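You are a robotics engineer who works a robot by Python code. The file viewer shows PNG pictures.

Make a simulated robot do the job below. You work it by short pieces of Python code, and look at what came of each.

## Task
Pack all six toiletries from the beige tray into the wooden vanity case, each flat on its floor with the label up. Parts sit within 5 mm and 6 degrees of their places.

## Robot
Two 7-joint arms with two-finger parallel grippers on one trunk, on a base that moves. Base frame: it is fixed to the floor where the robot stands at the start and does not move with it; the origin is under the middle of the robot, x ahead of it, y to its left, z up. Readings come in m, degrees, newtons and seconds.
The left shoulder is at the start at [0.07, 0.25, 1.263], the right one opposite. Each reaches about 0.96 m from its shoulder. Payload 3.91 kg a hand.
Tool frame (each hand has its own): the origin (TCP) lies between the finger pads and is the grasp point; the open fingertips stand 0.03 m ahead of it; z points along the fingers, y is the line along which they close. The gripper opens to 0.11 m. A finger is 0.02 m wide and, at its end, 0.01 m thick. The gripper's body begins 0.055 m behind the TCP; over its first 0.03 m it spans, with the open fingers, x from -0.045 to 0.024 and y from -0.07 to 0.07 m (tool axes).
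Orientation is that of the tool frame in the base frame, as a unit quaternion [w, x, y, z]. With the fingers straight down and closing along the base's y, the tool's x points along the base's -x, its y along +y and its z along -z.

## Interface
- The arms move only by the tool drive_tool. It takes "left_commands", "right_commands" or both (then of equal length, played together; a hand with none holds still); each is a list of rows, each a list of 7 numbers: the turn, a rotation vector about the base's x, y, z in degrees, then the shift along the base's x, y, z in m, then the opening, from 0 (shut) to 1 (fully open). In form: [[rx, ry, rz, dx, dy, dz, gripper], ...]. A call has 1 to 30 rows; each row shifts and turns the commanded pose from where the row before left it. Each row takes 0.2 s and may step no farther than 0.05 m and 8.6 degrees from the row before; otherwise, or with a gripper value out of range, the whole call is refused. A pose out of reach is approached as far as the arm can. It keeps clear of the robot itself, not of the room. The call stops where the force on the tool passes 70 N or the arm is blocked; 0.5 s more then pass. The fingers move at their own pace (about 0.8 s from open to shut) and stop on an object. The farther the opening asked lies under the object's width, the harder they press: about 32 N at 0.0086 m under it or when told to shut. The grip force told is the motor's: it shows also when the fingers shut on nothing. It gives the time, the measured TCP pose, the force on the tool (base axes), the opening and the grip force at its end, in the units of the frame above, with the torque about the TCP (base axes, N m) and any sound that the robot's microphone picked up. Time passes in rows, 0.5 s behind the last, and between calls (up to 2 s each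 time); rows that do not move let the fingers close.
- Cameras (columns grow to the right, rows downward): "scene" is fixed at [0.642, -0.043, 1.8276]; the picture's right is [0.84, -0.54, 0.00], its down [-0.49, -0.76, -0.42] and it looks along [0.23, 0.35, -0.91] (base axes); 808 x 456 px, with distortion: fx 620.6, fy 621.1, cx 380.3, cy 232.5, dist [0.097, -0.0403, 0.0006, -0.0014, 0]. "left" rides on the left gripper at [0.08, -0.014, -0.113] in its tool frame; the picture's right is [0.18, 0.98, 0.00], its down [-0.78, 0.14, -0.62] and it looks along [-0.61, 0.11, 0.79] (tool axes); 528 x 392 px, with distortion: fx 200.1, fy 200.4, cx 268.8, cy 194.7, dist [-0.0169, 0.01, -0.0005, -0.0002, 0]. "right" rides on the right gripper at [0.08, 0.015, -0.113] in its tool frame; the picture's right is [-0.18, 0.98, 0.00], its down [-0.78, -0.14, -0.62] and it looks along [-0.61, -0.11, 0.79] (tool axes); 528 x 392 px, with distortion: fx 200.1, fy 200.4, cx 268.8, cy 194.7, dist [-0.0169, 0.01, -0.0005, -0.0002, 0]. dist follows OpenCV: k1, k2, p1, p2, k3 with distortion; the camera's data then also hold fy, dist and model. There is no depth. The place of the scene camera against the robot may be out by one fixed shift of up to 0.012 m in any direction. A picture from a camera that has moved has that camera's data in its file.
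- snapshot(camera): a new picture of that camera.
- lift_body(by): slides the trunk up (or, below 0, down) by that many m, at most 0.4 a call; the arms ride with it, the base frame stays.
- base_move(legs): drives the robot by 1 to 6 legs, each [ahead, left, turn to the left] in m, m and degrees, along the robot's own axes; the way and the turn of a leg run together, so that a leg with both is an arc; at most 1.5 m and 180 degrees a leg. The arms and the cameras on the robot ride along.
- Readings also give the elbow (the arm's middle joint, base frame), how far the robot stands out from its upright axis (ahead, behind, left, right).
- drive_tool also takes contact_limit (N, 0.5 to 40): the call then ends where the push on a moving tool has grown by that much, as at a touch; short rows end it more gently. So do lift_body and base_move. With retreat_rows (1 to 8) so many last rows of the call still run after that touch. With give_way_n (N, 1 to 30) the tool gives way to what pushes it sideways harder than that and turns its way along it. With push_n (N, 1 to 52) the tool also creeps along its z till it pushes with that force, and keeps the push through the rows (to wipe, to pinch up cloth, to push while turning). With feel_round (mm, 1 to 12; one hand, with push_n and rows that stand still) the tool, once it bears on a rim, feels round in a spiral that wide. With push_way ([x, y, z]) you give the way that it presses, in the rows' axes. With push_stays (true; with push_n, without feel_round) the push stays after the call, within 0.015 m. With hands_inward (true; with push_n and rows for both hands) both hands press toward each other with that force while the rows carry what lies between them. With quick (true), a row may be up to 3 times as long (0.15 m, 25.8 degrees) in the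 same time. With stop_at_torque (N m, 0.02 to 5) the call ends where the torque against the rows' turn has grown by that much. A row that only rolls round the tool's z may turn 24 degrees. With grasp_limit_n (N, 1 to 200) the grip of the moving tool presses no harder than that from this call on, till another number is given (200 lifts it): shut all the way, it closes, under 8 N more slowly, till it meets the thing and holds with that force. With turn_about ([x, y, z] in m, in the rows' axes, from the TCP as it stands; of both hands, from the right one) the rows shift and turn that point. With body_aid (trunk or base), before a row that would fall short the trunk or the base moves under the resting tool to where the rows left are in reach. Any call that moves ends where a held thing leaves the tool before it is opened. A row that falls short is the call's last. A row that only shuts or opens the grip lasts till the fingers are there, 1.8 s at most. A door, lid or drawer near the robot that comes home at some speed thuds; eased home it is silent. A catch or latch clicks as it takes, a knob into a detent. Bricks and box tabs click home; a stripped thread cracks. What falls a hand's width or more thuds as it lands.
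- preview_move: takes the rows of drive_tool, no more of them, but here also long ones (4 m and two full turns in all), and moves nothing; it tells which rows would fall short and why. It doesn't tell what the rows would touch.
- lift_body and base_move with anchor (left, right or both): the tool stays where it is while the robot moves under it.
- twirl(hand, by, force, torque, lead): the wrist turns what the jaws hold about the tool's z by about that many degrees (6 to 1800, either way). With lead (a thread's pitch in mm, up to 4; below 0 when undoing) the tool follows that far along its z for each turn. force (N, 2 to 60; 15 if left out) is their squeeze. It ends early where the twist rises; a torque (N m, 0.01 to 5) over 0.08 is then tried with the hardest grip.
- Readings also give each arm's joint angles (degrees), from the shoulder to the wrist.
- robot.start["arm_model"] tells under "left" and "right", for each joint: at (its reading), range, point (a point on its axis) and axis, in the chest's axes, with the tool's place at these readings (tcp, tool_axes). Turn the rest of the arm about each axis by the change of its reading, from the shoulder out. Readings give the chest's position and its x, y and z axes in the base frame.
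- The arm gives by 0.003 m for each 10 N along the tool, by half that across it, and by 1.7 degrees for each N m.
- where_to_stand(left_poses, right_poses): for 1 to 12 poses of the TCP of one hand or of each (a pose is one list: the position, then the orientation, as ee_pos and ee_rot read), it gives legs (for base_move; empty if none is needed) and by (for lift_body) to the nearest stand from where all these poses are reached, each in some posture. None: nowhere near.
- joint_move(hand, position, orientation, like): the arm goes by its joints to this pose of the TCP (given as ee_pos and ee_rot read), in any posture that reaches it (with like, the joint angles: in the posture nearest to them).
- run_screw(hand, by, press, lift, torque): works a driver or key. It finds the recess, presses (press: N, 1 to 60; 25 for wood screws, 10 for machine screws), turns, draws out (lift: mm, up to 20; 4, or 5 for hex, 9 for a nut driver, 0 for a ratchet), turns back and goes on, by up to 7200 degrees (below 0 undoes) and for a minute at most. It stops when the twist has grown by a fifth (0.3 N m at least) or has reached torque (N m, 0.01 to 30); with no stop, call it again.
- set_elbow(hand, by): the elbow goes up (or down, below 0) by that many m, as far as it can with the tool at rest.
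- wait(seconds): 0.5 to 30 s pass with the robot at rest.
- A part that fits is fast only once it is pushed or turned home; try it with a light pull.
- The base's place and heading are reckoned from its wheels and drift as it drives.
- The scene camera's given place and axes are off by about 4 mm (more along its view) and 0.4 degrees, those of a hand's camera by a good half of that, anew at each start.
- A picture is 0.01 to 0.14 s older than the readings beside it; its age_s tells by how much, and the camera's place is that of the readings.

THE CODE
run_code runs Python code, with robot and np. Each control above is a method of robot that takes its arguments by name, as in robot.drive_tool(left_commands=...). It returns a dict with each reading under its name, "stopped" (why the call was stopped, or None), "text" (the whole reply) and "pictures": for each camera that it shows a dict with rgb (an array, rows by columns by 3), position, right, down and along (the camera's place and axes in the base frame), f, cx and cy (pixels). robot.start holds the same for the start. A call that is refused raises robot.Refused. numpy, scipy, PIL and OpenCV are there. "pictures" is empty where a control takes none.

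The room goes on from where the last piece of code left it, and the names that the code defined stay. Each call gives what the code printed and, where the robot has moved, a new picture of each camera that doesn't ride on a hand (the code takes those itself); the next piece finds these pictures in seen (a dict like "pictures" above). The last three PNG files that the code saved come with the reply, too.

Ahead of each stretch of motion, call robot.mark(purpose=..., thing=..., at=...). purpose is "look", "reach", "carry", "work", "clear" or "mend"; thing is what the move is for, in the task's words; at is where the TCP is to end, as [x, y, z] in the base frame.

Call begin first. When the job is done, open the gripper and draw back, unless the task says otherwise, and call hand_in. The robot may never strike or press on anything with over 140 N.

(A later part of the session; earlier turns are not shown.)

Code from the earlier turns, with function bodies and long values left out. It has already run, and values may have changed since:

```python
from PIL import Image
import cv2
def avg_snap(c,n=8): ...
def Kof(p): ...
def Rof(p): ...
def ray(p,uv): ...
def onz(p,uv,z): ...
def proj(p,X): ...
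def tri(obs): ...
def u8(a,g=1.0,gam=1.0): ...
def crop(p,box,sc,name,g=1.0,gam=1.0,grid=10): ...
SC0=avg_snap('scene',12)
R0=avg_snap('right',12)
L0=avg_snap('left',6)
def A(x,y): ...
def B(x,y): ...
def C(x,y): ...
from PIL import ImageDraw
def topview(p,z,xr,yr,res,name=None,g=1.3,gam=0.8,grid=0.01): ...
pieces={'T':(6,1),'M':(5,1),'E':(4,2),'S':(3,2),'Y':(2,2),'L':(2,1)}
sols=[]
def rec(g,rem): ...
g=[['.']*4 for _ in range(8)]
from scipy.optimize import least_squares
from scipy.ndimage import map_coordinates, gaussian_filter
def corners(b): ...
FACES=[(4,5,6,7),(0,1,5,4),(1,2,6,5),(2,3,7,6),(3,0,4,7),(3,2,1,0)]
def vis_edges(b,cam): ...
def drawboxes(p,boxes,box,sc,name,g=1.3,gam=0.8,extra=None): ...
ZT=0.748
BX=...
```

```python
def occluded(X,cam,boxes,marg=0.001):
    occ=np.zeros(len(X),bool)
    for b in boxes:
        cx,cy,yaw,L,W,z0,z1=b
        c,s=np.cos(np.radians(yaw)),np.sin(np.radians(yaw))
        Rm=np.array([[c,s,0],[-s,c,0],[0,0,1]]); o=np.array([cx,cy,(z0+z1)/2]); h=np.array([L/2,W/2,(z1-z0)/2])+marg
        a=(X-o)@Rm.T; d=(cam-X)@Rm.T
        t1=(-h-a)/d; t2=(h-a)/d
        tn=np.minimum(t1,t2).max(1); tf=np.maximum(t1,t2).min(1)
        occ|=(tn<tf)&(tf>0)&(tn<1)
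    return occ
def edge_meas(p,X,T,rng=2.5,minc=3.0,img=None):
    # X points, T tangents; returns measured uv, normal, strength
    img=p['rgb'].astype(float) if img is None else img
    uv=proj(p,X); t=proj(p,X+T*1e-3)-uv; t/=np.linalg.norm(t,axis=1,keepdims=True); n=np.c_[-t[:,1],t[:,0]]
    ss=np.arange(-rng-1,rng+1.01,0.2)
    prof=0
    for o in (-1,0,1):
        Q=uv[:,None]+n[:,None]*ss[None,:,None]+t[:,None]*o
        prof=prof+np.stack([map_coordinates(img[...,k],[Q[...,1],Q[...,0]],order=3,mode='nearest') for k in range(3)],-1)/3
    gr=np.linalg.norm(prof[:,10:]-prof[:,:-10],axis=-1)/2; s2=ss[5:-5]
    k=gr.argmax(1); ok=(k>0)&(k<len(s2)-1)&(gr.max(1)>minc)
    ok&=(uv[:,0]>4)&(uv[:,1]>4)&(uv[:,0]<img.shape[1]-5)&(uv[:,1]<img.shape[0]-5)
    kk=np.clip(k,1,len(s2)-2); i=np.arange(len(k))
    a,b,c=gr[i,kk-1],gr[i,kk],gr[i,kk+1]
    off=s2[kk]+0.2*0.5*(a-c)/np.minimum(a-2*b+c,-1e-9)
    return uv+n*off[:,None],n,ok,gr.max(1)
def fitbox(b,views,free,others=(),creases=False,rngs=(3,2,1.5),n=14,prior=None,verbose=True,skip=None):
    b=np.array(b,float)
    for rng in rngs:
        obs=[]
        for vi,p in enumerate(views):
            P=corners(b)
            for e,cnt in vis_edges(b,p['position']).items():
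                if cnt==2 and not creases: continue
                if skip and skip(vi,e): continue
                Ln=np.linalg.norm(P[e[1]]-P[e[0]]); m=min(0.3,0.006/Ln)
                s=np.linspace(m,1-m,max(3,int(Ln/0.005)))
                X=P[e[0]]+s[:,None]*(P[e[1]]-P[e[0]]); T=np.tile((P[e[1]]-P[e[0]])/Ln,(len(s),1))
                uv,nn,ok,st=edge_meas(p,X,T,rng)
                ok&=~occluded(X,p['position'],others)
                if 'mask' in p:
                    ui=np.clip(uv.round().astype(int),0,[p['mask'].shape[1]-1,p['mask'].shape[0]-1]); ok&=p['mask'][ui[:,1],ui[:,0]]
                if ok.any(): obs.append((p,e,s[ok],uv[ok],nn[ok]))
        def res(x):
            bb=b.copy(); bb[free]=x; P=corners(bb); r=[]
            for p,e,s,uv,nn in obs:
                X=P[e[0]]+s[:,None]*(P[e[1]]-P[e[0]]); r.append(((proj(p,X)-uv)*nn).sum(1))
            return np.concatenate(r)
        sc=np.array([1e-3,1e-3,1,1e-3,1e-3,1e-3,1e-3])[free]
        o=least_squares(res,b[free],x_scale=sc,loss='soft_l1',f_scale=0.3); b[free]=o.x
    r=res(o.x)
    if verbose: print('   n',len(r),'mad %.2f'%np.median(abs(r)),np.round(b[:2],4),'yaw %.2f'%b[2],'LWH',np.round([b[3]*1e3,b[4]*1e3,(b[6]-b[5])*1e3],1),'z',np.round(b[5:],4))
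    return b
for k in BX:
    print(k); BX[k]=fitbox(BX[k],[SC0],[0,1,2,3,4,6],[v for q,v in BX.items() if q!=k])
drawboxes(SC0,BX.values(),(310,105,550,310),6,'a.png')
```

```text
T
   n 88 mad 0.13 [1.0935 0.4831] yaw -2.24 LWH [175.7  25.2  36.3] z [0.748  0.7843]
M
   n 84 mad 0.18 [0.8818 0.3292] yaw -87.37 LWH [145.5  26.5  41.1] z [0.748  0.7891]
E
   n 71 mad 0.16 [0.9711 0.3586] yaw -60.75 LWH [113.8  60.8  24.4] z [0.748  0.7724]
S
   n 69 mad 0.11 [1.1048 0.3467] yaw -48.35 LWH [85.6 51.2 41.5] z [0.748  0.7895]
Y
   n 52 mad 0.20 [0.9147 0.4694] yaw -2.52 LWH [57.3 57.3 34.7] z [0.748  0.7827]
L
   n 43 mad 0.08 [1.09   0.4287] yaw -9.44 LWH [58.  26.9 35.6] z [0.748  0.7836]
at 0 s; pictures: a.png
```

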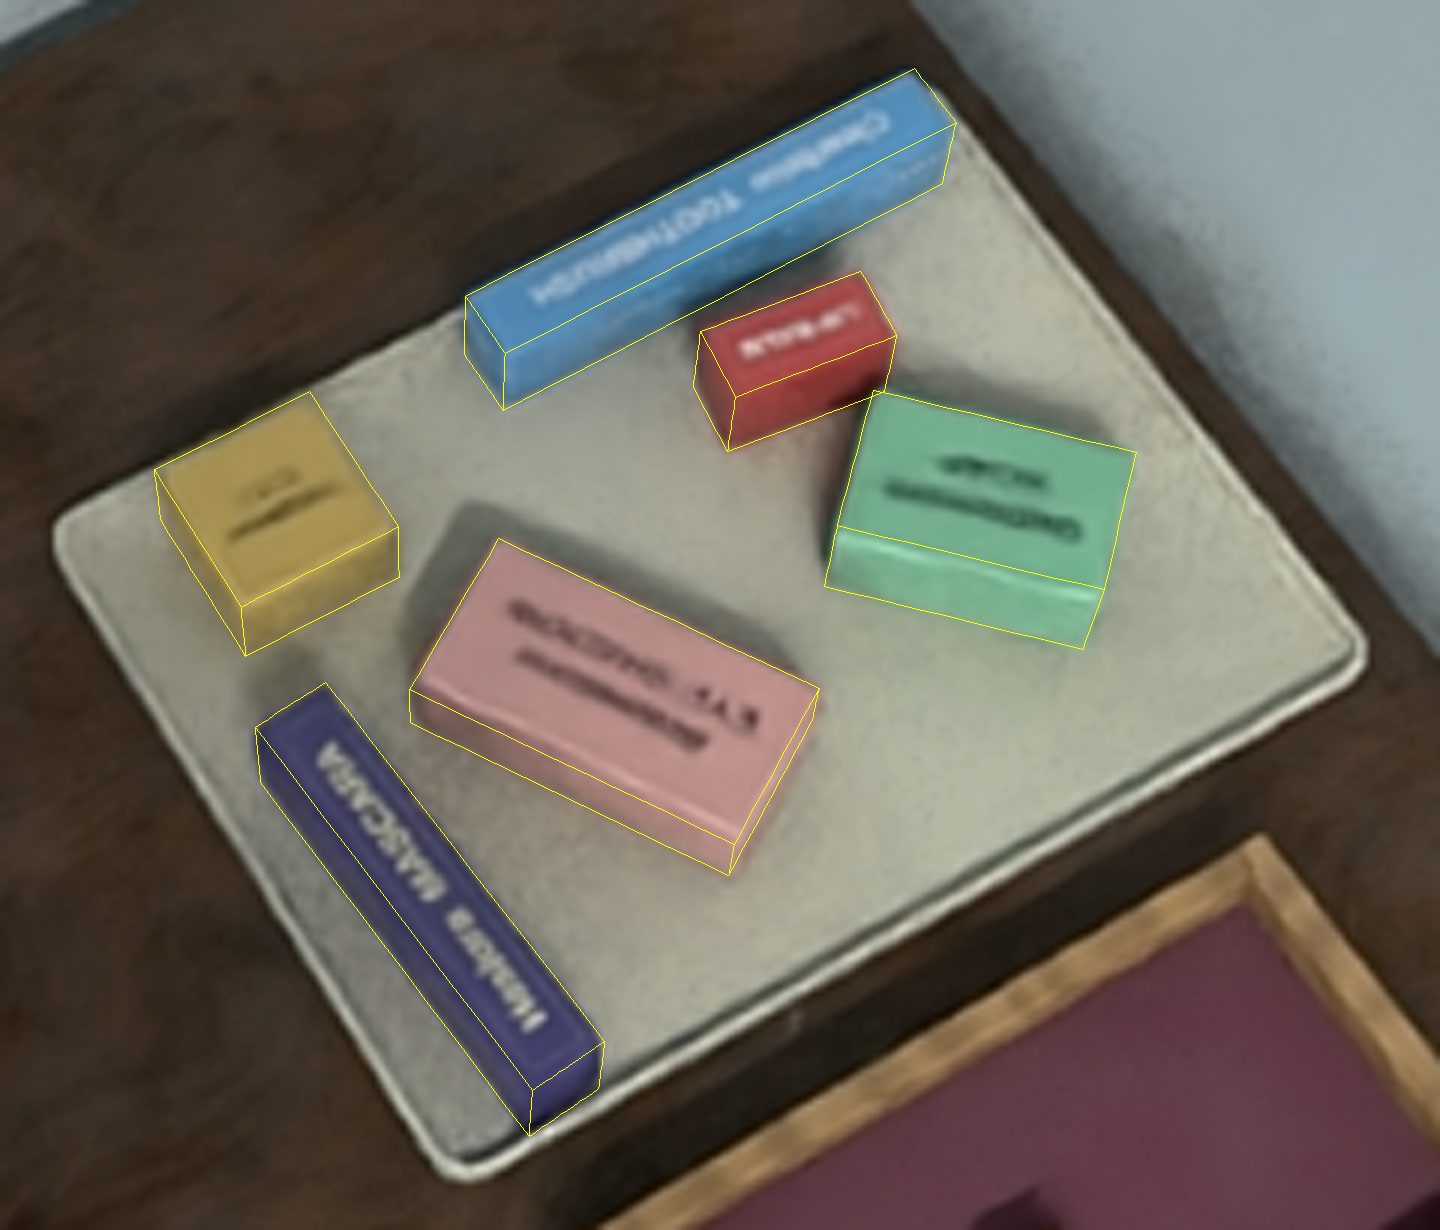

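```python
from scipy.spatial.transform import Rotation as Rot
def Rtool(psi): return Rot.from_euler('z',psi,degrees=True).as_matrix()@np.diag([-1.,1,-1])
def q_of(R):
    x,y,z,w=Rot.from_matrix(R).as_quat(); return [w,x,y,z]
def R_of(q): return Rot.from_quat([q[1],q[2],q[3],q[0]]).as_matrix()
def pose(x,y,z,psi): return [x,y,z]+q_of(Rtool(psi))
PS=[pose(1.05,0.485,0.80,-2),pose(0.915,0.47,0.8,-2),pose(1.1,0.347,0.8,-48),pose(0.885,0.39,0.8,-87),pose(0.97,0.355,0.8,-61),
    pose(1.04,0.14,0.8,0),pose(0.96,0.095,0.8,0),pose(0.9,0.11,0.8,0),pose(0.9,0.11,0.9,0),pose(0.9,0.17,0.8,0),pose(1.05,0.485,0.9,0)]
print(robot.where_to_stand(left_poses=PS))
print(robot.where_to_stand(right_poses=PS))
# gripper housing in tool frame from left picture
Rl=R_of(robot.start['left_ee_rot']); tl=np.array(robot.start['left_ee_pos'])
for uv in [(33,350),(471,368),(110,251),(420,280),(90,232),(188,142),(340,166)]:
    d=ray(L0,uv)[0]@Rl; o=(L0['position']-tl)@Rl
    print(uv,[np.round(o+d*(x-o[0])/d[0],4) for x in (0.01,0.024,0.035)])
crop(SC0,(480,330,640,456),7,'a.png',2.0,0.7)
crop(R0,(0,0,528,392),2,'b.png',1.6,0.7,grid=20)
crop(L0,(0,0,528,392),2,'c.png',1.3,0.7,grid=20)
```

```text
{'stopped': None, 'text': 'legs: [[0.675, -0.15, 0.0]]\nby: 0.1', 'legs': [[0.675, -0.15, 0.0]], 'by': 0.1, 'pictures': {}}
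{'stopped': None, 'text': 'legs: [[0.675, -0.15, 0.0], [0.0, 0.0, 90.0]]\nby: -0.5', 'legs': [[0.675, -0.15, 0.0], [0.0, 0.0, 90.0]], 'by': -0.5, 'pictures': {}}
(33, 350) [array([ 0.01  , -0.0586, -0.0987]), array([ 0.024 , -0.0494, -0.1018]), array([ 0.035 , -0.0421, -0.1043])]
(471, 368) [array([ 0.01  ,  0.0645, -0.0981]), array([ 0.024 ,  0.0489, -0.1014]), array([ 0.035 ,  0.0366, -0.1039])]
(110, 251) [array([ 0.01  , -0.0584, -0.07  ]), array([ 0.024 , -0.0491, -0.079 ]), array([ 0.035 , -0.0419, -0.086 ])]
(420, 280) [array([ 0.01  ,  0.0665, -0.0691]), array([ 0.024 ,  0.0505, -0.0782]), array([ 0.035 ,  0.0379, -0.0854])]
(90, 232) [array([ 0.01  , -0.0697, -0.0628]), array([ 0.024 , -0.0582, -0.0732]), array([ 0.035 , -0.0491, -0.0814])]
(188, 142) [array([ 0.01  , -0.0603,  0.0254]), array([ 0.024 , -0.0507, -0.0028]), array([ 0.035 , -0.0432, -0.025 ])]
(340, 166) [array([0.01  , 0.0583, 0.0268]), array([ 0.024 ,  0.044 , -0.0017]), array([ 0.035 ,  0.0327, -0.0241])]
at 0 s; pictures: scene, a.png, b.png, c.png
```

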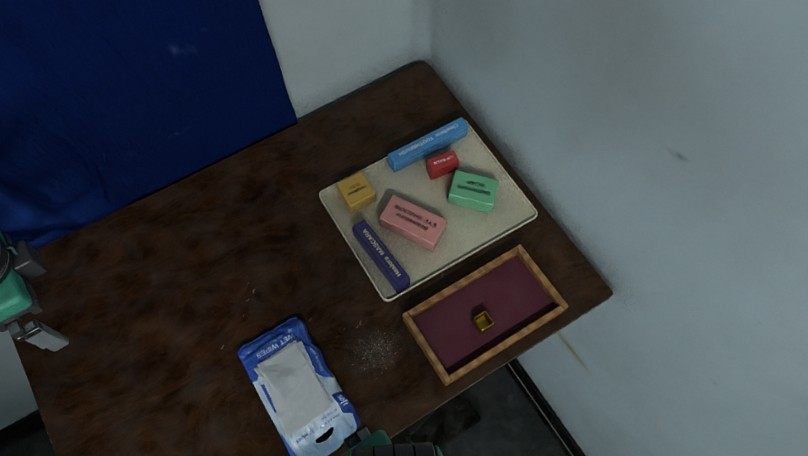

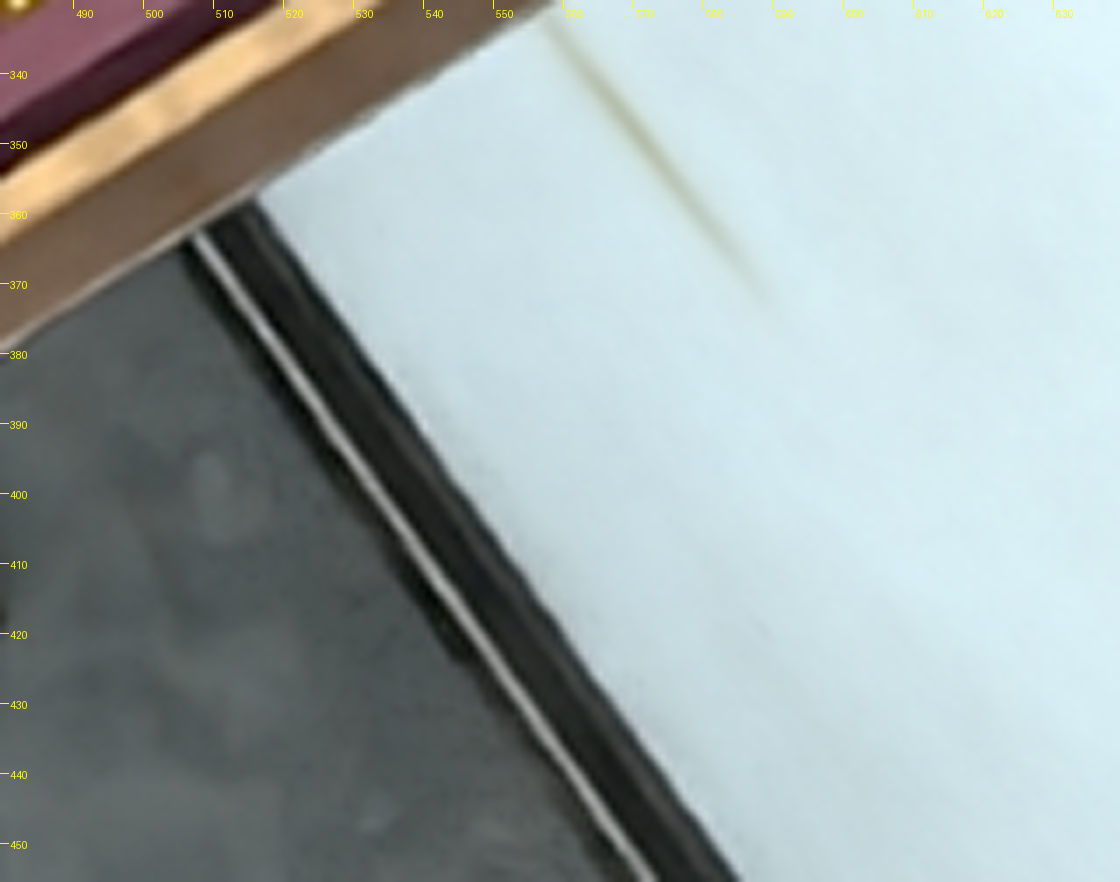

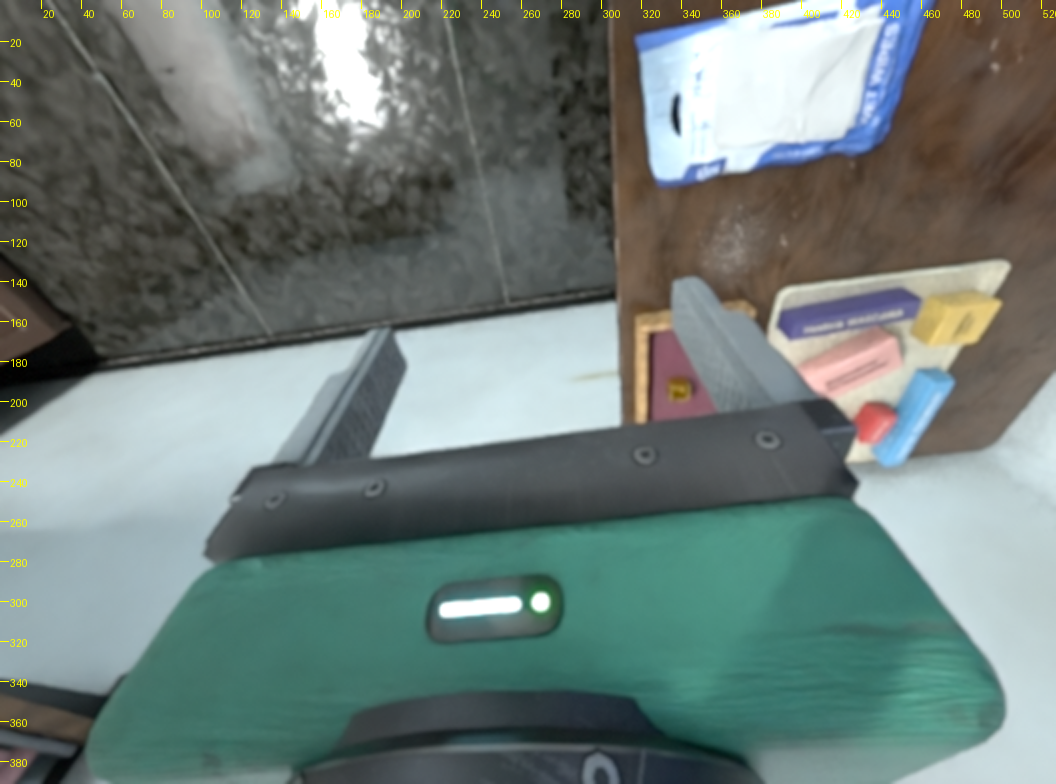

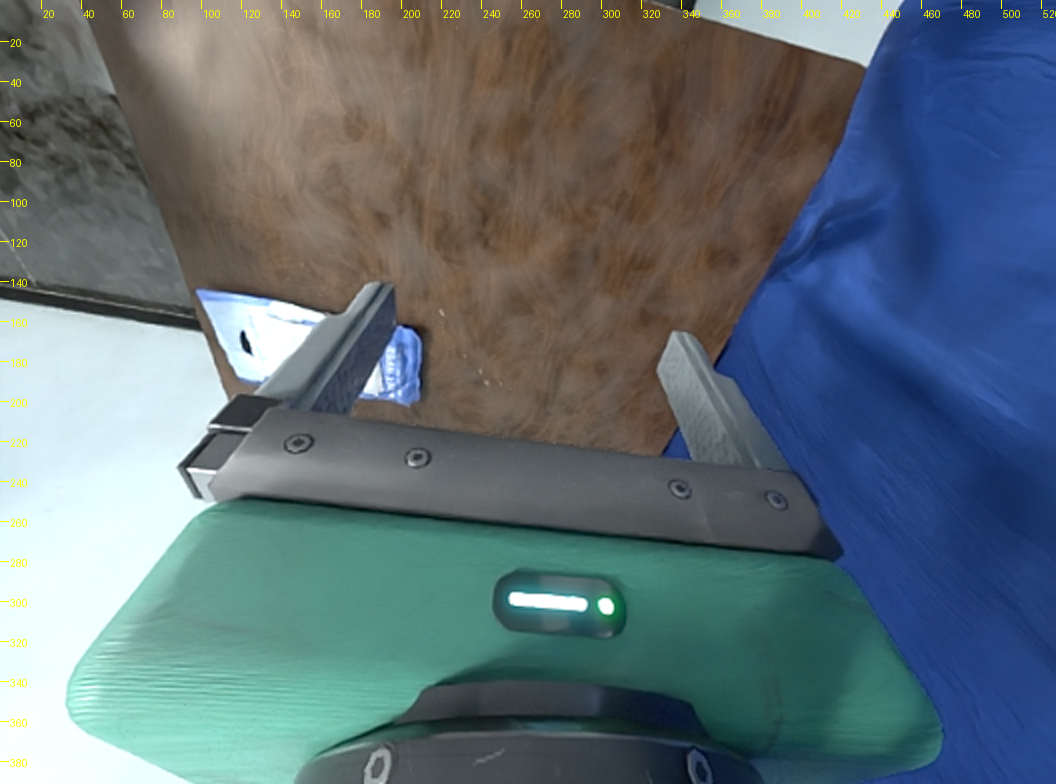

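```python
AM=robot.start['arm_model']
def fk(q,side='left'):
    m=AM[side]; R=np.eye(3); t=np.zeros(3); pts=[]
    for a,p,q0,qq in zip(m['axis'],m['point'],m['at'],q):
        a=np.array(a);a/=np.linalg.norm(a);p=np.array(p); pts.append(R@p+t)
        Rj=Rot.from_rotvec(a*np.radians(qq-q0)).as_matrix()
        t=R@(p-Rj@p)+t; R=R@Rj
    return R@np.array(m['tcp'])+t,R@np.array(m['tool_axes']).T,pts
def ik(P,R,q0,side='left'):
    lo,hi=np.array(AM[side]['range']).T
    def res(q):
        p,r,_=fk(q,side)
        return np.r_[(p-P)*1000,Rot.from_matrix(r@R.T).as_rotvec()*300,(q-q0)*0.01]
    o=least_squares(res,np.clip(q0,lo+3.1,hi-3.1),bounds=(lo+3,hi-3))
    return o.x,np.linalg.norm(o.fun[:6]),fk(o.x,side)[2]
q0=np.array(AM['left']['at'])
for bx,by,bz in [(0.58,-0.30,1.263),(0.62,-0.30,1.263),(0.62,-0.32,1.2)]:
    print(bx,by,bz); q=q0
    for x,y,z,psi in [(0.97,0.355,0.95,-61),(0.97,0.355,0.79,-61),(1.04,0.14,0.79,0),(1.05,0.485,0.79,-2),(1.05,0.485,0.9,-2),(0.915,0.47,0.79,0),(0.9,0.17,0.79,0),(1.1,0.347,0.79,-48),(0.9,0.11,0.79,0),(0.9,0.11,0.88,0),(0.885,0.39,0.79,-87),(0.885,0.27,0.79,93),(0.96,0.095,0.79,0)]:
        o=np.array([bx,by,bz]); q,e,pts=ik(np.array([x,y,z])-o,Rtool(psi),q)
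        print('  ',(x,y,z,psi),q.round(0),'err %.1f'%e,'elbow',(pts[3]+o).round(2))
for uv in [(516.5,358),(585.5,455),(507.5,362.5),(573,455),(505,364)]:
    print(uv,onz(SC0,uv,0),onz(SC0,uv,0.07))
```

```text
0.58 -0.3 1.263
   (0.97, 0.355, 0.95, -61) [ 20.  99. -48.  98.  95. -62. -59.] err 0.0 elbow [0.64 0.35 1.31]
   (0.97, 0.355, 0.79, -61) [ 16.  83. -53.  86.  85. -53. -59.] err 0.0 elbow [0.68 0.34 1.2 ]
   (1.04, 0.14, 0.79, 0) [ 22.  64. -48. 101.  61. -73.  30.] err 0.0 elbow [0.73 0.3  1.1 ]
   (1.05, 0.485, 0.79, -2) [ 30.  63. -38.  44.  77. -70. -31.] err 0.0 elbow [0.75 0.3  1.11]
   (1.05, 0.485, 0.9, -2) [ 30.  74. -36.  58.  81. -79. -24.] err 0.0 elbow [0.72 0.33 1.17]
   (0.915, 0.47, 0.79, 0) [  7.  86. -51.  71. 103. -48. -22.] err 0.0 elbow [0.66 0.35 1.22]
   (0.9, 0.17, 0.79, 0) [  4.  84. -50. 116.  59. -54.  40.] err 0.0 elbow [0.66 0.34 1.21]
   (1.1, 0.347, 0.79, -48) [ 31.  64. -47.  66.  74. -70. -52.] err 0.0 elbow [0.76 0.3  1.11]
   (0.9, 0.11, 0.79, 0) [  5.  77. -48. 121.  53. -63.  47.] err 0.0 elbow [0.67 0.34 1.16]
   (0.9, 0.11, 0.88, 0) [  8.  87. -44. 131.  62. -66.  48.] err 0.0 elbow [0.66 0.35 1.23]
   (0.885, 0.39, 0.79, -87) [  4.  93. -56.  89.  96. -38. -92.] err 0.0 elbow [0.66 0.35 1.27]
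   (0.885, 0.27, 0.79, 93) [  6.  92. -57. 107.  73. -41. 117.] err 0.0 elbow [0.66 0.35 1.26]
   (0.96, 0.095, 0.79, 0) [ 26.  72. -64. 115.  57. -66.  46.] err 0.0 elbow [0.72 0.32 1.14]
0.62 -0.3 1.263
   (0.97, 0.355, 0.95, -61) [ 25. 104. -58. 103.  97. -57. -60.] err 0.0 elbow [0.66 0.34 1.34]
   (0.97, 0.355, 0.79, -61) [ 20.  88. -64.  90.  87. -46. -58.] err 0.0 elbow [0.7  0.35 1.24]
   (1.04, 0.14, 0.79, 0) [ 24.  71. -57. 107.  62. -67.  36.] err 0.0 elbow [0.76 0.32 1.13]
   (1.05, 0.485, 0.79, -2) [ 24.  71. -45.  53.  87. -65. -28.] err 0.0 elbow [0.76 0.32 1.14]
   (1.05, 0.485, 0.9, -2) [ 26.  82. -43.  65.  91. -71. -23.] err 0.0 elbow [0.73 0.34 1.21]
   (0.915, 0.47, 0.79, 0) [  9.  91. -61.  75. 110. -41. -25.] err 0.0 elbow [0.7  0.35 1.25]
   (0.9, 0.17, 0.79, 0) [  8.  88. -61. 120.  55. -48.  45.] err 0.0 elbow [0.7  0.35 1.24]
   (1.1, 0.347, 0.79, -48) [ 29.  71. -53.  74.  79. -65. -49.] err 0.0 elbow [0.77 0.32 1.14]
   (0.9, 0.11, 0.79, 0) [  7.  82. -58. 125.  49. -57.  53.] err 0.0 elbow [0.71 0.34 1.19]
   (0.9, 0.11, 0.88, 0) [ 11.  92. -54. 135.  58. -59.  53.] err 0.0 elbow [0.7  0.35 1.27]
   (0.885, 0.39, 0.79, -87) [ 11.  96. -69.  93.  98. -32. -93.] err 0.0 elbow [0.69 0.35 1.29]
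   (0.885, 0.27, 0.79, 93) [ 18.  95. -74. 110.  70. -36. 120.] err 0.0 elbow [0.69 0.35 1.28]
   (0.96, 0.095, 0.79, 0) [ 33.  76. -78. 120.  54. -61.  52.] err 0.0 elbow [0.75 0.33 1.17]
0.62 -0.32 1.2
   (0.97, 0.355, 0.95, -61) [ 35. 107. -59. 102. 100. -65. -64.] err 0.0 elbow [0.63 0.32 1.29]
   (0.97, 0.355, 0.79, -61) [ 27.  95. -68.  93.  93. -50. -62.] err 0.0 elbow [0.69 0.33 1.22]
   (1.04, 0.14, 0.79, 0) [ 33.  78. -62. 111.  69. -68.  34.] err 0.0 elbow [0.75 0.32 1.12]
   (1.05, 0.485, 0.79, -2) [ 33.  77. -54.  55.  93. -68. -28.] err 0.0 elbow [0.75 0.32 1.12]
   (1.05, 0.485, 0.9, -2) [ 37.  85. -50.  64.  92. -77. -25.] err 0.0 elbow [0.73 0.33 1.17]
   (0.915, 0.47, 0.79, 0) [ 26.  97. -73.  77. 111. -47. -27.] err 0.0 elbow [0.68 0.33 1.23]
   (0.9, 0.17, 0.79, 0) [ 28.  97. -76. 125.  64. -49.  39.] err 0.0 elbow [0.68 0.33 1.23]
   (1.1, 0.347, 0.79, -48) [ 43.  77. -66.  77.  86. -66. -50.] err 0.0 elbow [0.76 0.32 1.13]
   (0.9, 0.11, 0.79, 0) [ 33.  92. -79. 131.  57. -56.  50.] err 0.0 elbow [0.69 0.33 1.2 ]
   (0.9, 0.11, 0.88, 0) [ 38. 101. -72. 139.  70. -62.  45.] err 0.0 elbow [0.66 0.33 1.25]
   (0.885, 0.39, 0.79, -87) [ 42. 102. -90.  95.  98. -43. -98.] err 0.0 elbow [0.64 0.32 1.25]
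   (0.885, 0.27, 0.79, 93) [ 50. 103. -97. 114.  77. -45. 109.] err 0.0 elbow [0.63 0.32 1.24]
   (0.96, 0.095, 0.79, 0) [ 56.  84. -96. 125.  62. -61.  49.] err 0.0 elbow [0.74 0.32 1.17]
(516.5, 358) [[1.217 0.109 0.   ]] [[1.1949 0.1032 0.07  ]]
(585.5, 455) [[ 1.2099 -0.1994  0.    ]] [[ 1.1881 -0.1934  0.07  ]]
(507.5, 362.5) [[1.1865 0.1127 0.    ]] [[1.1657 0.1067 0.07  ]]
(573, 455) [[ 1.1811 -0.1816  0.    ]] [[ 1.1604 -0.1763  0.07  ]]
(505, 364) [[1.1776 0.1131 0.    ]] [[1.1571 0.1071 0.07  ]]
at 0 s; pictures: none, as the robot has not moved
```

```python
ST=dict(robot.start)
def show(r,hand='left'):
    global ST
    ST=r
    R=R_of(r[hand+'_ee_rot']); rv=Rot.from_matrix(R@np.diag([-1.,1,-1])).as_euler('xyz',degrees=True)
    print('t',r['time_s'],'stopped',r['stopped'],'pos',r[hand+'_ee_pos'],'rpy',rv.round(2),'F',r[hand+'_wrist_force'],'T',r[hand+'_ft_torque'],'w',r[hand+'_grip_width'],'gf',r[hand+'_finger_force'])
    print('   q',r[hand+'_joint angles'],'elbow',r[hand+'_elbow'],'chest',r['chest position'])
    for l in r['text'].split('\n'):
        if not any(l.startswith(s) for s in ('time_s','left_','right_','trunk','robot x','stands','chest')): print('   >',l)
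def path_rows(way,Rgoal,g0,g1,hand='left',step=0.04,rstep=7.5,turn=(0,1),gspan=(0,1),rad=0.03,P0=None,R0_=None,ease=True):
    """smooth path through way points (corners rounded), eased; turn and grip change over a part of the way"""
    P0=np.array(ST[hand+'_ee_pos']) if P0 is None else np.array(P0); Rs=R_of(ST[hand+'_ee_rot']) if R0_ is None else R0_
    W=[P0]+[np.array(w,float) for w in way]; pts=[W[0]]
    for i in range(1,len(W)-1):
        a,b,c=W[i-1:i+2]; la,lc=np.linalg.norm(b-a),np.linalg.norm(c-b)
        ra=min(rad,la*(0.9 if i==1 else 0.5)); rc=min(rad,lc*(0.9 if i==len(W)-2 else 0.5))
        p,q=b+(a-b)/la*ra,b+(c-b)/lc*rc
        for t in np.linspace(0,1,12): pts.append((1-t)**2*p+2*t*(1-t)*b+t*t*q)
    pts.append(W[-1]); pts=np.array(pts)
    s=np.r_[0,np.cumsum(np.linalg.norm(np.diff(pts,axis=0),axis=1))]+np.arange(len(pts))*1e-9; Ltot=s[-1]
    rv=np.degrees(Rot.from_matrix(Rgoal@Rs.T).as_rotvec())
    for n in range(1,31):
        w=np.ones(n)
        if ease and n>=3: w[0]=w[-1]=0.45
        if ease and n>=6: w[0]=w[-1]=0.3; w[1]=w[-2]=0.7
        u=np.r_[0,np.cumsum(w)]/w.sum()
        X=np.array([np.interp(u*Ltot,s,pts[:,k]) for k in range(3)]).T
        f=np.clip((u-turn[0])/(turn[1]-turn[0]),0,1); gg=g0+(g1-g0)*np.clip((u-gspan[0])/(gspan[1]-gspan[0]),0,1)
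        if np.linalg.norm(np.diff(X,axis=0),axis=1).max()<=step and (np.diff(f)*np.linalg.norm(rv)).max()<=rstep: break
    else: raise Exception('too long')
    return [list(map(float,np.r_[rv*(f[i+1]-f[i]),X[i+1]-X[i],gg[i+1]])) for i in range(n)]
rows=path_rows([[0.37,-0.22,1.10]],Rtool(0),1,1,hand='right')
print(robot.preview_move(right_commands=rows)['text'])
robot.mark(purpose='clear',thing='idle right hand, drawn in before driving to the vanity case',at=[0.37,-0.22,1.10])
r=robot.drive_tool(right_commands=rows); show(r,'right'); print(r['stands out'])
R1=avg_snap('right',4); crop(R1,(0,0,528,392),2,'b.png',1.6,0.7,grid=20)
```

```text
every row is in reach
t 3.5 stopped None pos [0.3708, -0.2222, 1.1012] rpy [-0.11  0.11 -0.  ] F [-0.4, 0.5, 0.1] T [-0.02, 0.02, 0.0] w 0.11 gf 0.1
   q [80.3, 58.2, -73.1, 140.3, -86.7, 99.5, -98.4] elbow [0.2958, -0.5766, 1.2312] chest [0.0031, -0.0004, 1.2631]
   > right joints allow a turn about the tool's z of: [270.0, -70.0]
[0.473, 0.29, 0.714, 0.654]
at 3 s; pictures: scene, b.png
```

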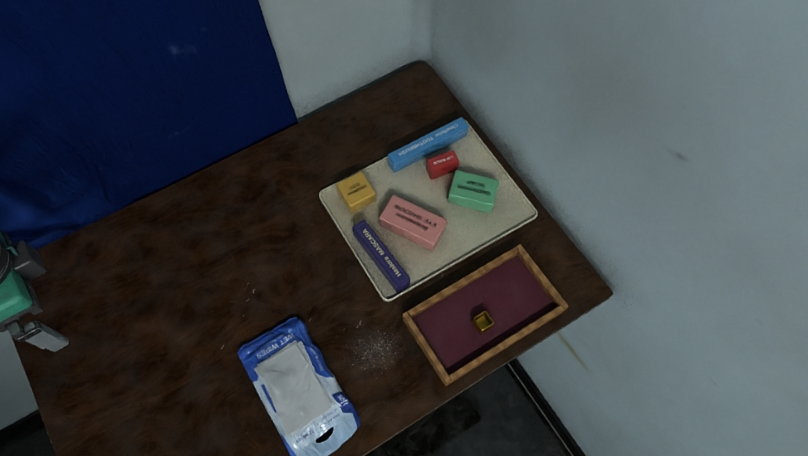

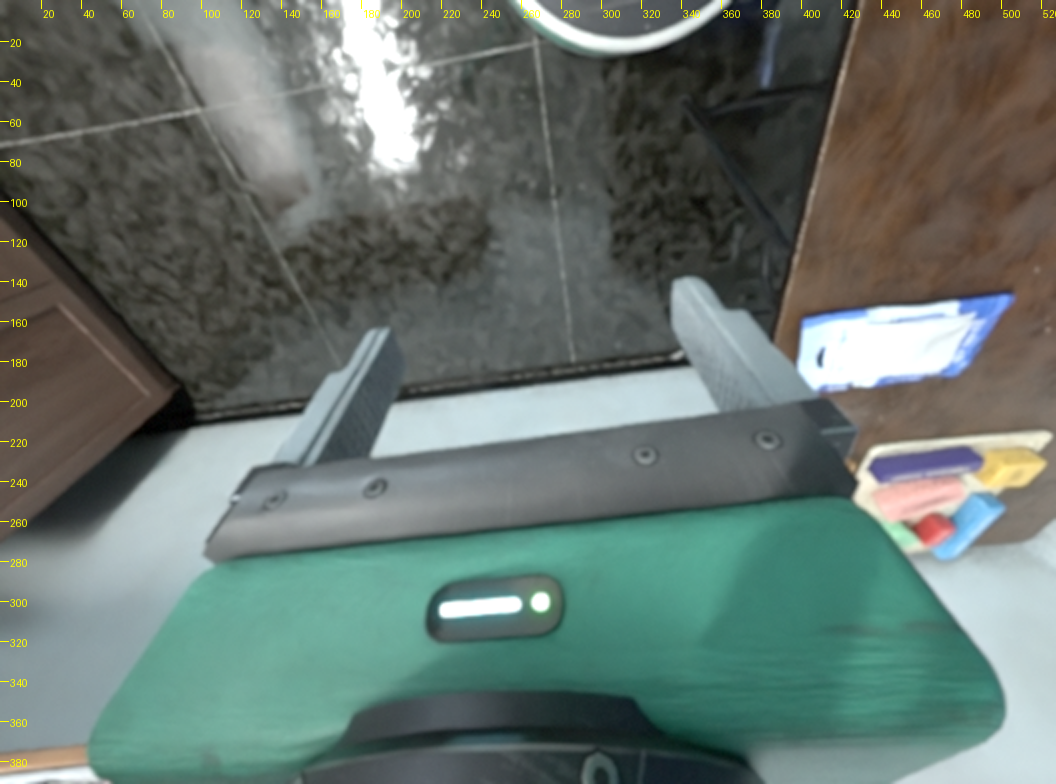

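```python
for uv in [(342,50),(338,178),(90,195),(0,100),(285,176),(170,194),(382,42)]:
    print(uv,onz(R1,uv,0))
for uv in [(255,0),(300,27),(360,0)]:
    print('base',uv,[ (onz(R1,uv,z)[0].round(3),np.linalg.norm(onz(R1,uv,z)[0][:2]).round(3)) for z in (0.1,0.3)])
for uv in [(430,0),(386,170)]: print('edge',onz(R1,uv,0.75))
crop(R1,(240,0,450,200),6,'b.png',2.5,0.6,grid=20)
SC1=avg_snap('scene',12)
```

```text
(342, 50) [[0.3928 0.1393 0.    ]]
(338, 178) [[1.1565 0.1426 0.    ]]
(90, 195) [[ 0.9777 -1.7416  0.    ]]
(0, 100) [[ 0.2947 -1.7391  0.    ]]
(285, 176) [[ 1.0721 -0.2325  0.    ]]
(170, 194) [[ 1.078  -1.1235  0.    ]]
(382, 42) [[0.3949 0.3287 0.    ]]
base (255, 0) [(array([ 0.156, -0.242,  0.1  ]), np.float64(0.288)), (array([ 0.18 , -0.236,  0.3  ]), np.float64(0.297))]
base (300, 27) [(array([ 0.271, -0.07 ,  0.1  ]), np.float64(0.28)), (array([ 0.274, -0.095,  0.3  ]), np.float64(0.29))]
base (360, 0) [(array([0.231, 0.174, 0.1  ]), np.float64(0.289)), (array([0.242, 0.106, 0.3  ]), np.float64(0.264))]
edge [[0.2872 0.0654 0.75  ]]
edge [[0.6178 0.0522 0.75  ]]
at 3 s; pictures: b.png
```

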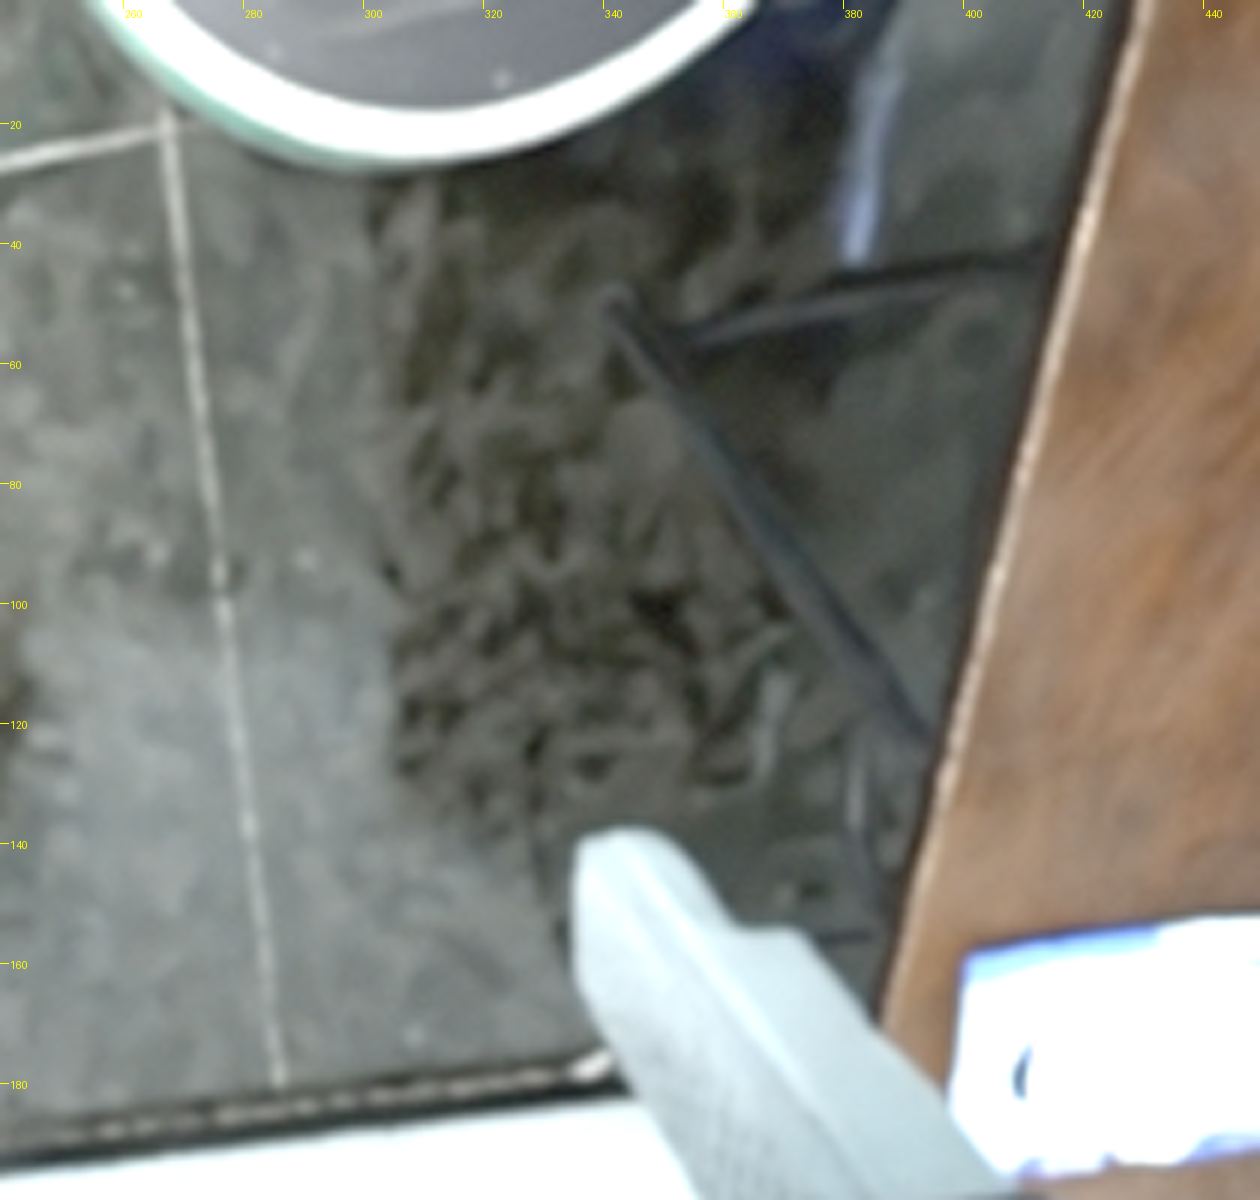

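```python
for p,n,us,v0,v1 in [(R1,'R1',(240,260,300,320),170,196),(R0,'R0',(220,240,270,300),140,165)]:
    for u in us:
        col=p['rgb'][v0:v1,u-1:u+2].mean((1,2)); k=np.diff(col).argmax(); v=v0+k+.5
        print(n,u,v,onz(p,(u,v),0)[0],onz(p,(u,v),0.06)[0], col.round(0)[k-9:k+3])
# table far edge & corners
crop(SC1,(400,40,630,310),5,'a.png',1.6,0.7)
```

```text
R1 240 194.5 [ 1.1775 -0.594   0.    ] [ 1.1336 -0.575   0.06  ] [35. 33. 31. 30. 31. 32. 27. 20. 16. 20. 38.]
R1 260 193.5 [ 1.1951 -0.4409  0.    ] [ 1.1504 -0.4294  0.06  ] [ 29.  22.  21.  27.  30.  22.  12.  11.  18.  47.  83. 109.]
R1 300 188.5 [ 1.2018 -0.1358  0.    ] [ 1.1567 -0.1394  0.06  ] [ 21.  18.  19.  23.  23.  16.  10.  10.  21.  53.  87. 107.]
R1 320 185.5 [1.2005 0.0128 0.    ] [1.1555 0.0018 0.06  ] [24. 18. 16. 23. 32. 29. 16.  8. 10. 29. 65. 97.]
R0 220 162.5 [ 1.1838 -0.4747  0.    ] [ 1.1543 -0.4525  0.06  ] [ 35.  33.  34.  37.  37.  27.  16.  12.  20.  45.  79. 105.]
R0 240 159.5 [ 1.1864 -0.3323  0.    ] [ 1.1568 -0.317   0.06  ] [ 35.  30.  27.  29.  32.  26.  17.  13.  19.  43.  77. 101.]
R0 270 155.5 [ 1.1937 -0.1249  0.    ] [ 1.1638 -0.1198  0.06  ] [ 28.  22.  25.  35.  38.  27.  14.  12.  22.  51.  85. 105.]
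R0 300 151.5 [1.2007 0.077  0.    ] [1.1704 0.0722 0.06  ] [ 25.  19.  17.  22.  22.  15.   8.   9.  22.  51.  83. 102.]
at 3 s; pictures: a.png
```

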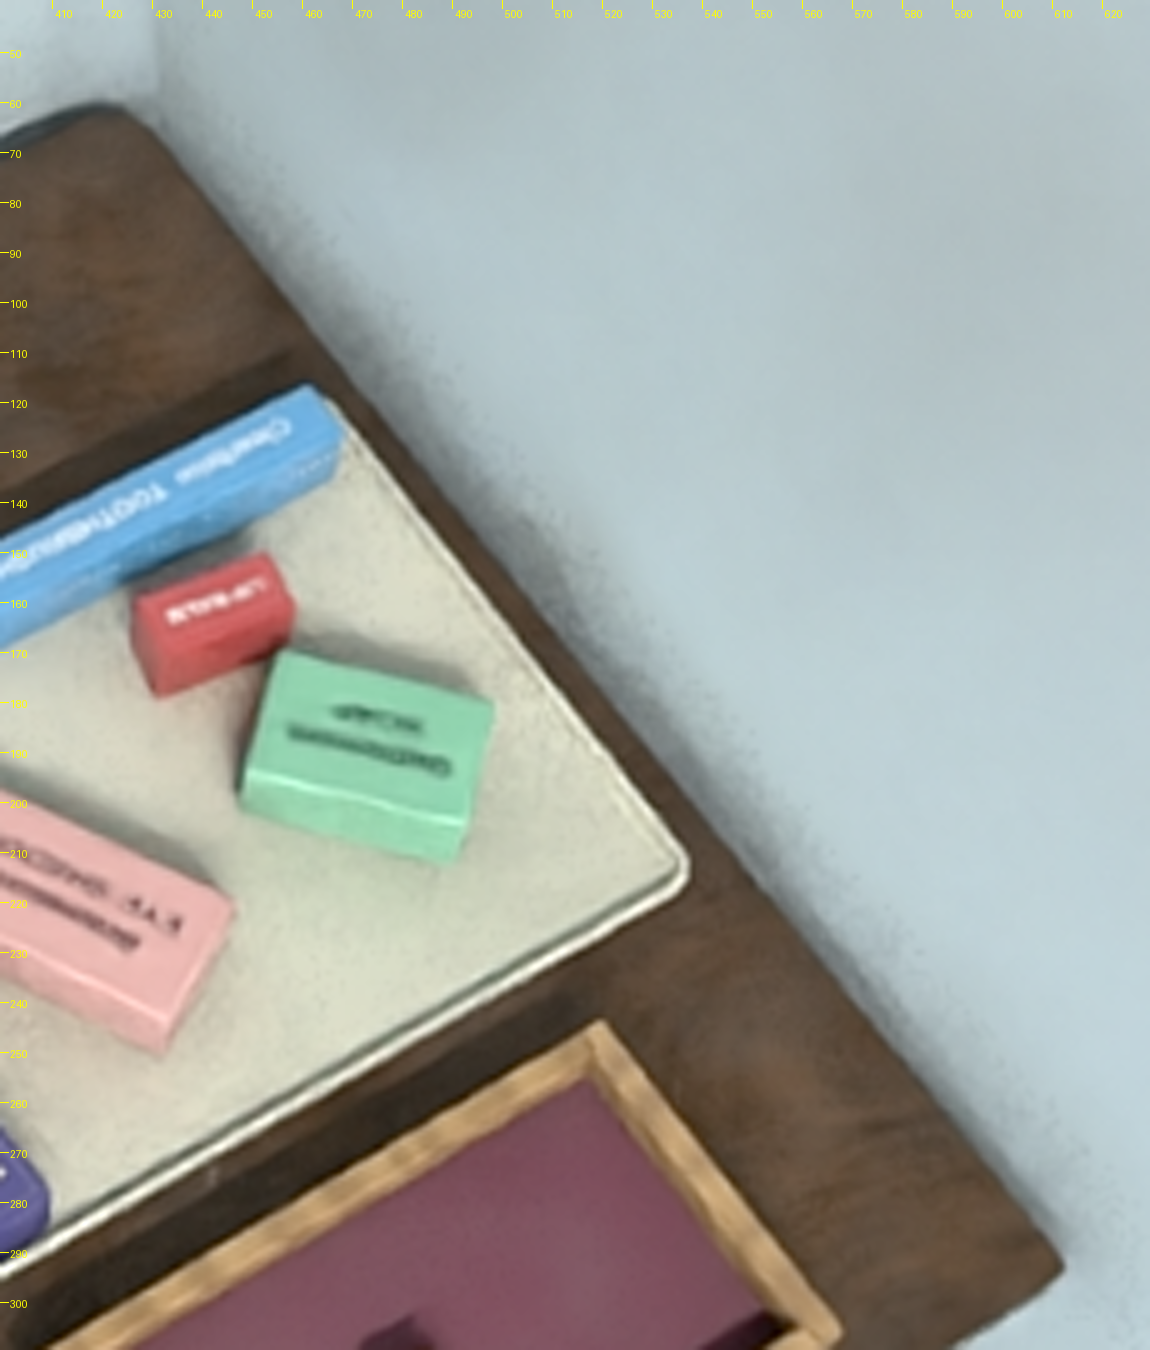

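```python
robot.mark(purpose='reach',thing='toiletries on the beige tray',at=[1.017,0.10,1.069])
r=robot.base_move(legs=[[0.06,-0.30,0],[0.54,0.0,0]]); show(r); print(r['robot x, y, heading'],r['stands out'])
def look(n=8):
    p=avg_snap('left',n); p['tcp']=np.array(ST['left_ee_pos']); p['R']=R_of(ST['left_ee_rot']); p['w']=ST['left_grip_width']; return p
V=[look()]
crop(V[-1],(0,0,528,392),3,'b.png',1.1,0.8,grid=20)
```

```text
t 8.3 stopped None pos [1.0004, 0.0966, 1.0692] rpy [-0.    0.34 -0.11] F [0.9, 0.3, 0.8] T [0.01, 0.04, 0.01] w 0.1098 gf 0.0
   q [26.1, 72.6, -18.1, 128.1, 82.9, -106.4, 43.7] elbow [0.7261, 0.3306, 1.1587] chest [0.5866, -0.3003, 1.2612]
   > the left forearm leant on something, up to 23 N
[0.5835, -0.2983, -0.4] [0.475, 0.29, 0.715, 0.654]
at 9 s; pictures: scene, b.png
```

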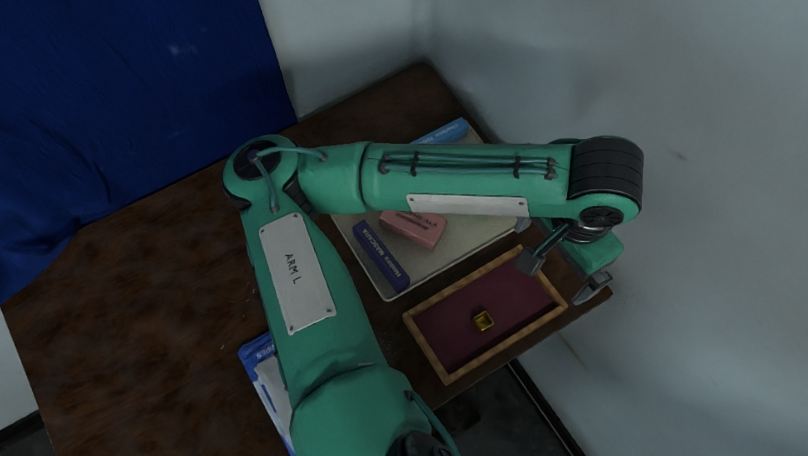

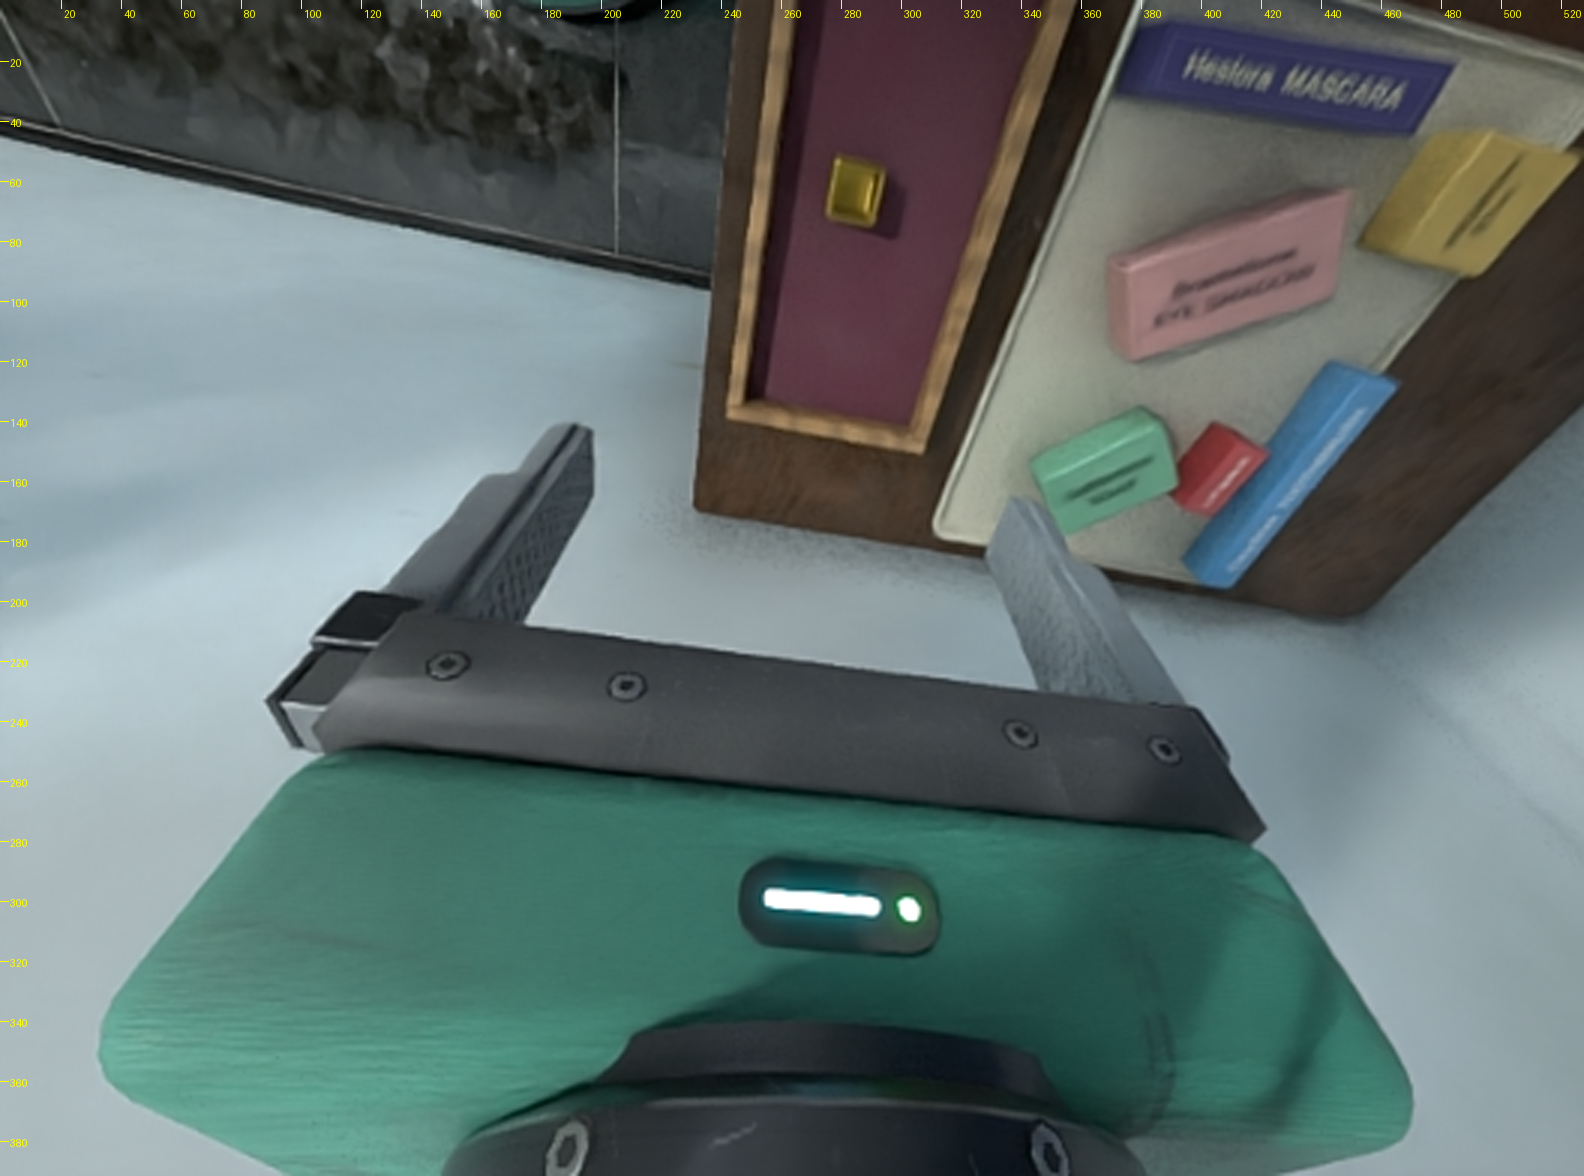

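```python
def D3(x,y): return np.array([x/3-.5,y/3-.5])
for n,s,r in [('socket top c',B(657,601),D3(855,190)),
 ('case far right',B(1252,498),D3(725,418)),
 ('case far left',B(912,60),D3(922,456)),
 ('table corner',np.array([612.5,293]),D3(692,512)),
 ('blue top near left',A(465,297),D3(1400,383)),
 ('pink top far left',A(500,538),D3(1335,298)),
 ('green top far right',A(1137,452),D3(1068,538)),
 ('masc top near left',A(258,722),D3(1456,64)),
 ]:
    print(n,*tri([(SC0,s),(V[0],r)]), onz(V[0],r,0.783)[0], onz(SC0,s,0.783)[0])
topview(V[0],0.783,(0.80,1.25),(0.0,0.55),0.0004,'a.png',grid=0.02,g=1.1)
```

```text
socket top c [0.938  0.1121 0.865 ] [array([0.3, 0.2]), array([ 0.4, -0.1])] [0.9435 0.1182 0.783 ] [0.9631 0.126  0.783 ]
case far right [1.0709 0.0621 0.8413] [array([-3.3,  2.1]), array([-0.7,  3.5])] [1.0892 0.0587 0.783 ] [1.1035 0.0682 0.783 ]
case far left [1.1245 0.2194 0.7275] [array([-2.5,  2.4]), array([-0.2,  2.7])] [1.0929 0.2017 0.783 ] [1.1069 0.2075 0.783 ]
table corner [1.1791 0.0425 0.7778] [array([-1.7,  3.3]), array([0.9, 2.7])] [1.1689 0.0406 0.783 ] [1.183  0.0452 0.783 ]
blue top near left [0.9881 0.4805 0.8114] [array([-2.4,  3.7]), array([-0.3,  4.5])] [0.9852 0.5039 0.783 ] [1.0063 0.4996 0.783 ]
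pink top far left [0.9488 0.3972 0.8209] [array([-1.5,  3.5]), array([0.7, 4.2])] [0.9459 0.4233 0.783 ] [0.967  0.4185 0.783 ]
green top far right [1.1435 0.3314 0.7924] [array([-3.5,  1.7]), array([-1.4,  2.7])] [1.1409 0.3373 0.783 ] [1.1558 0.3341 0.783 ]
masc top near left [0.8532 0.3798 0.8249] [array([-0.7,  4.7]), array([2.6, 5.7])] [0.8407 0.4046 0.783 ] [0.8682 0.405  0.783 ]
at 9 s; pictures: a.png
```

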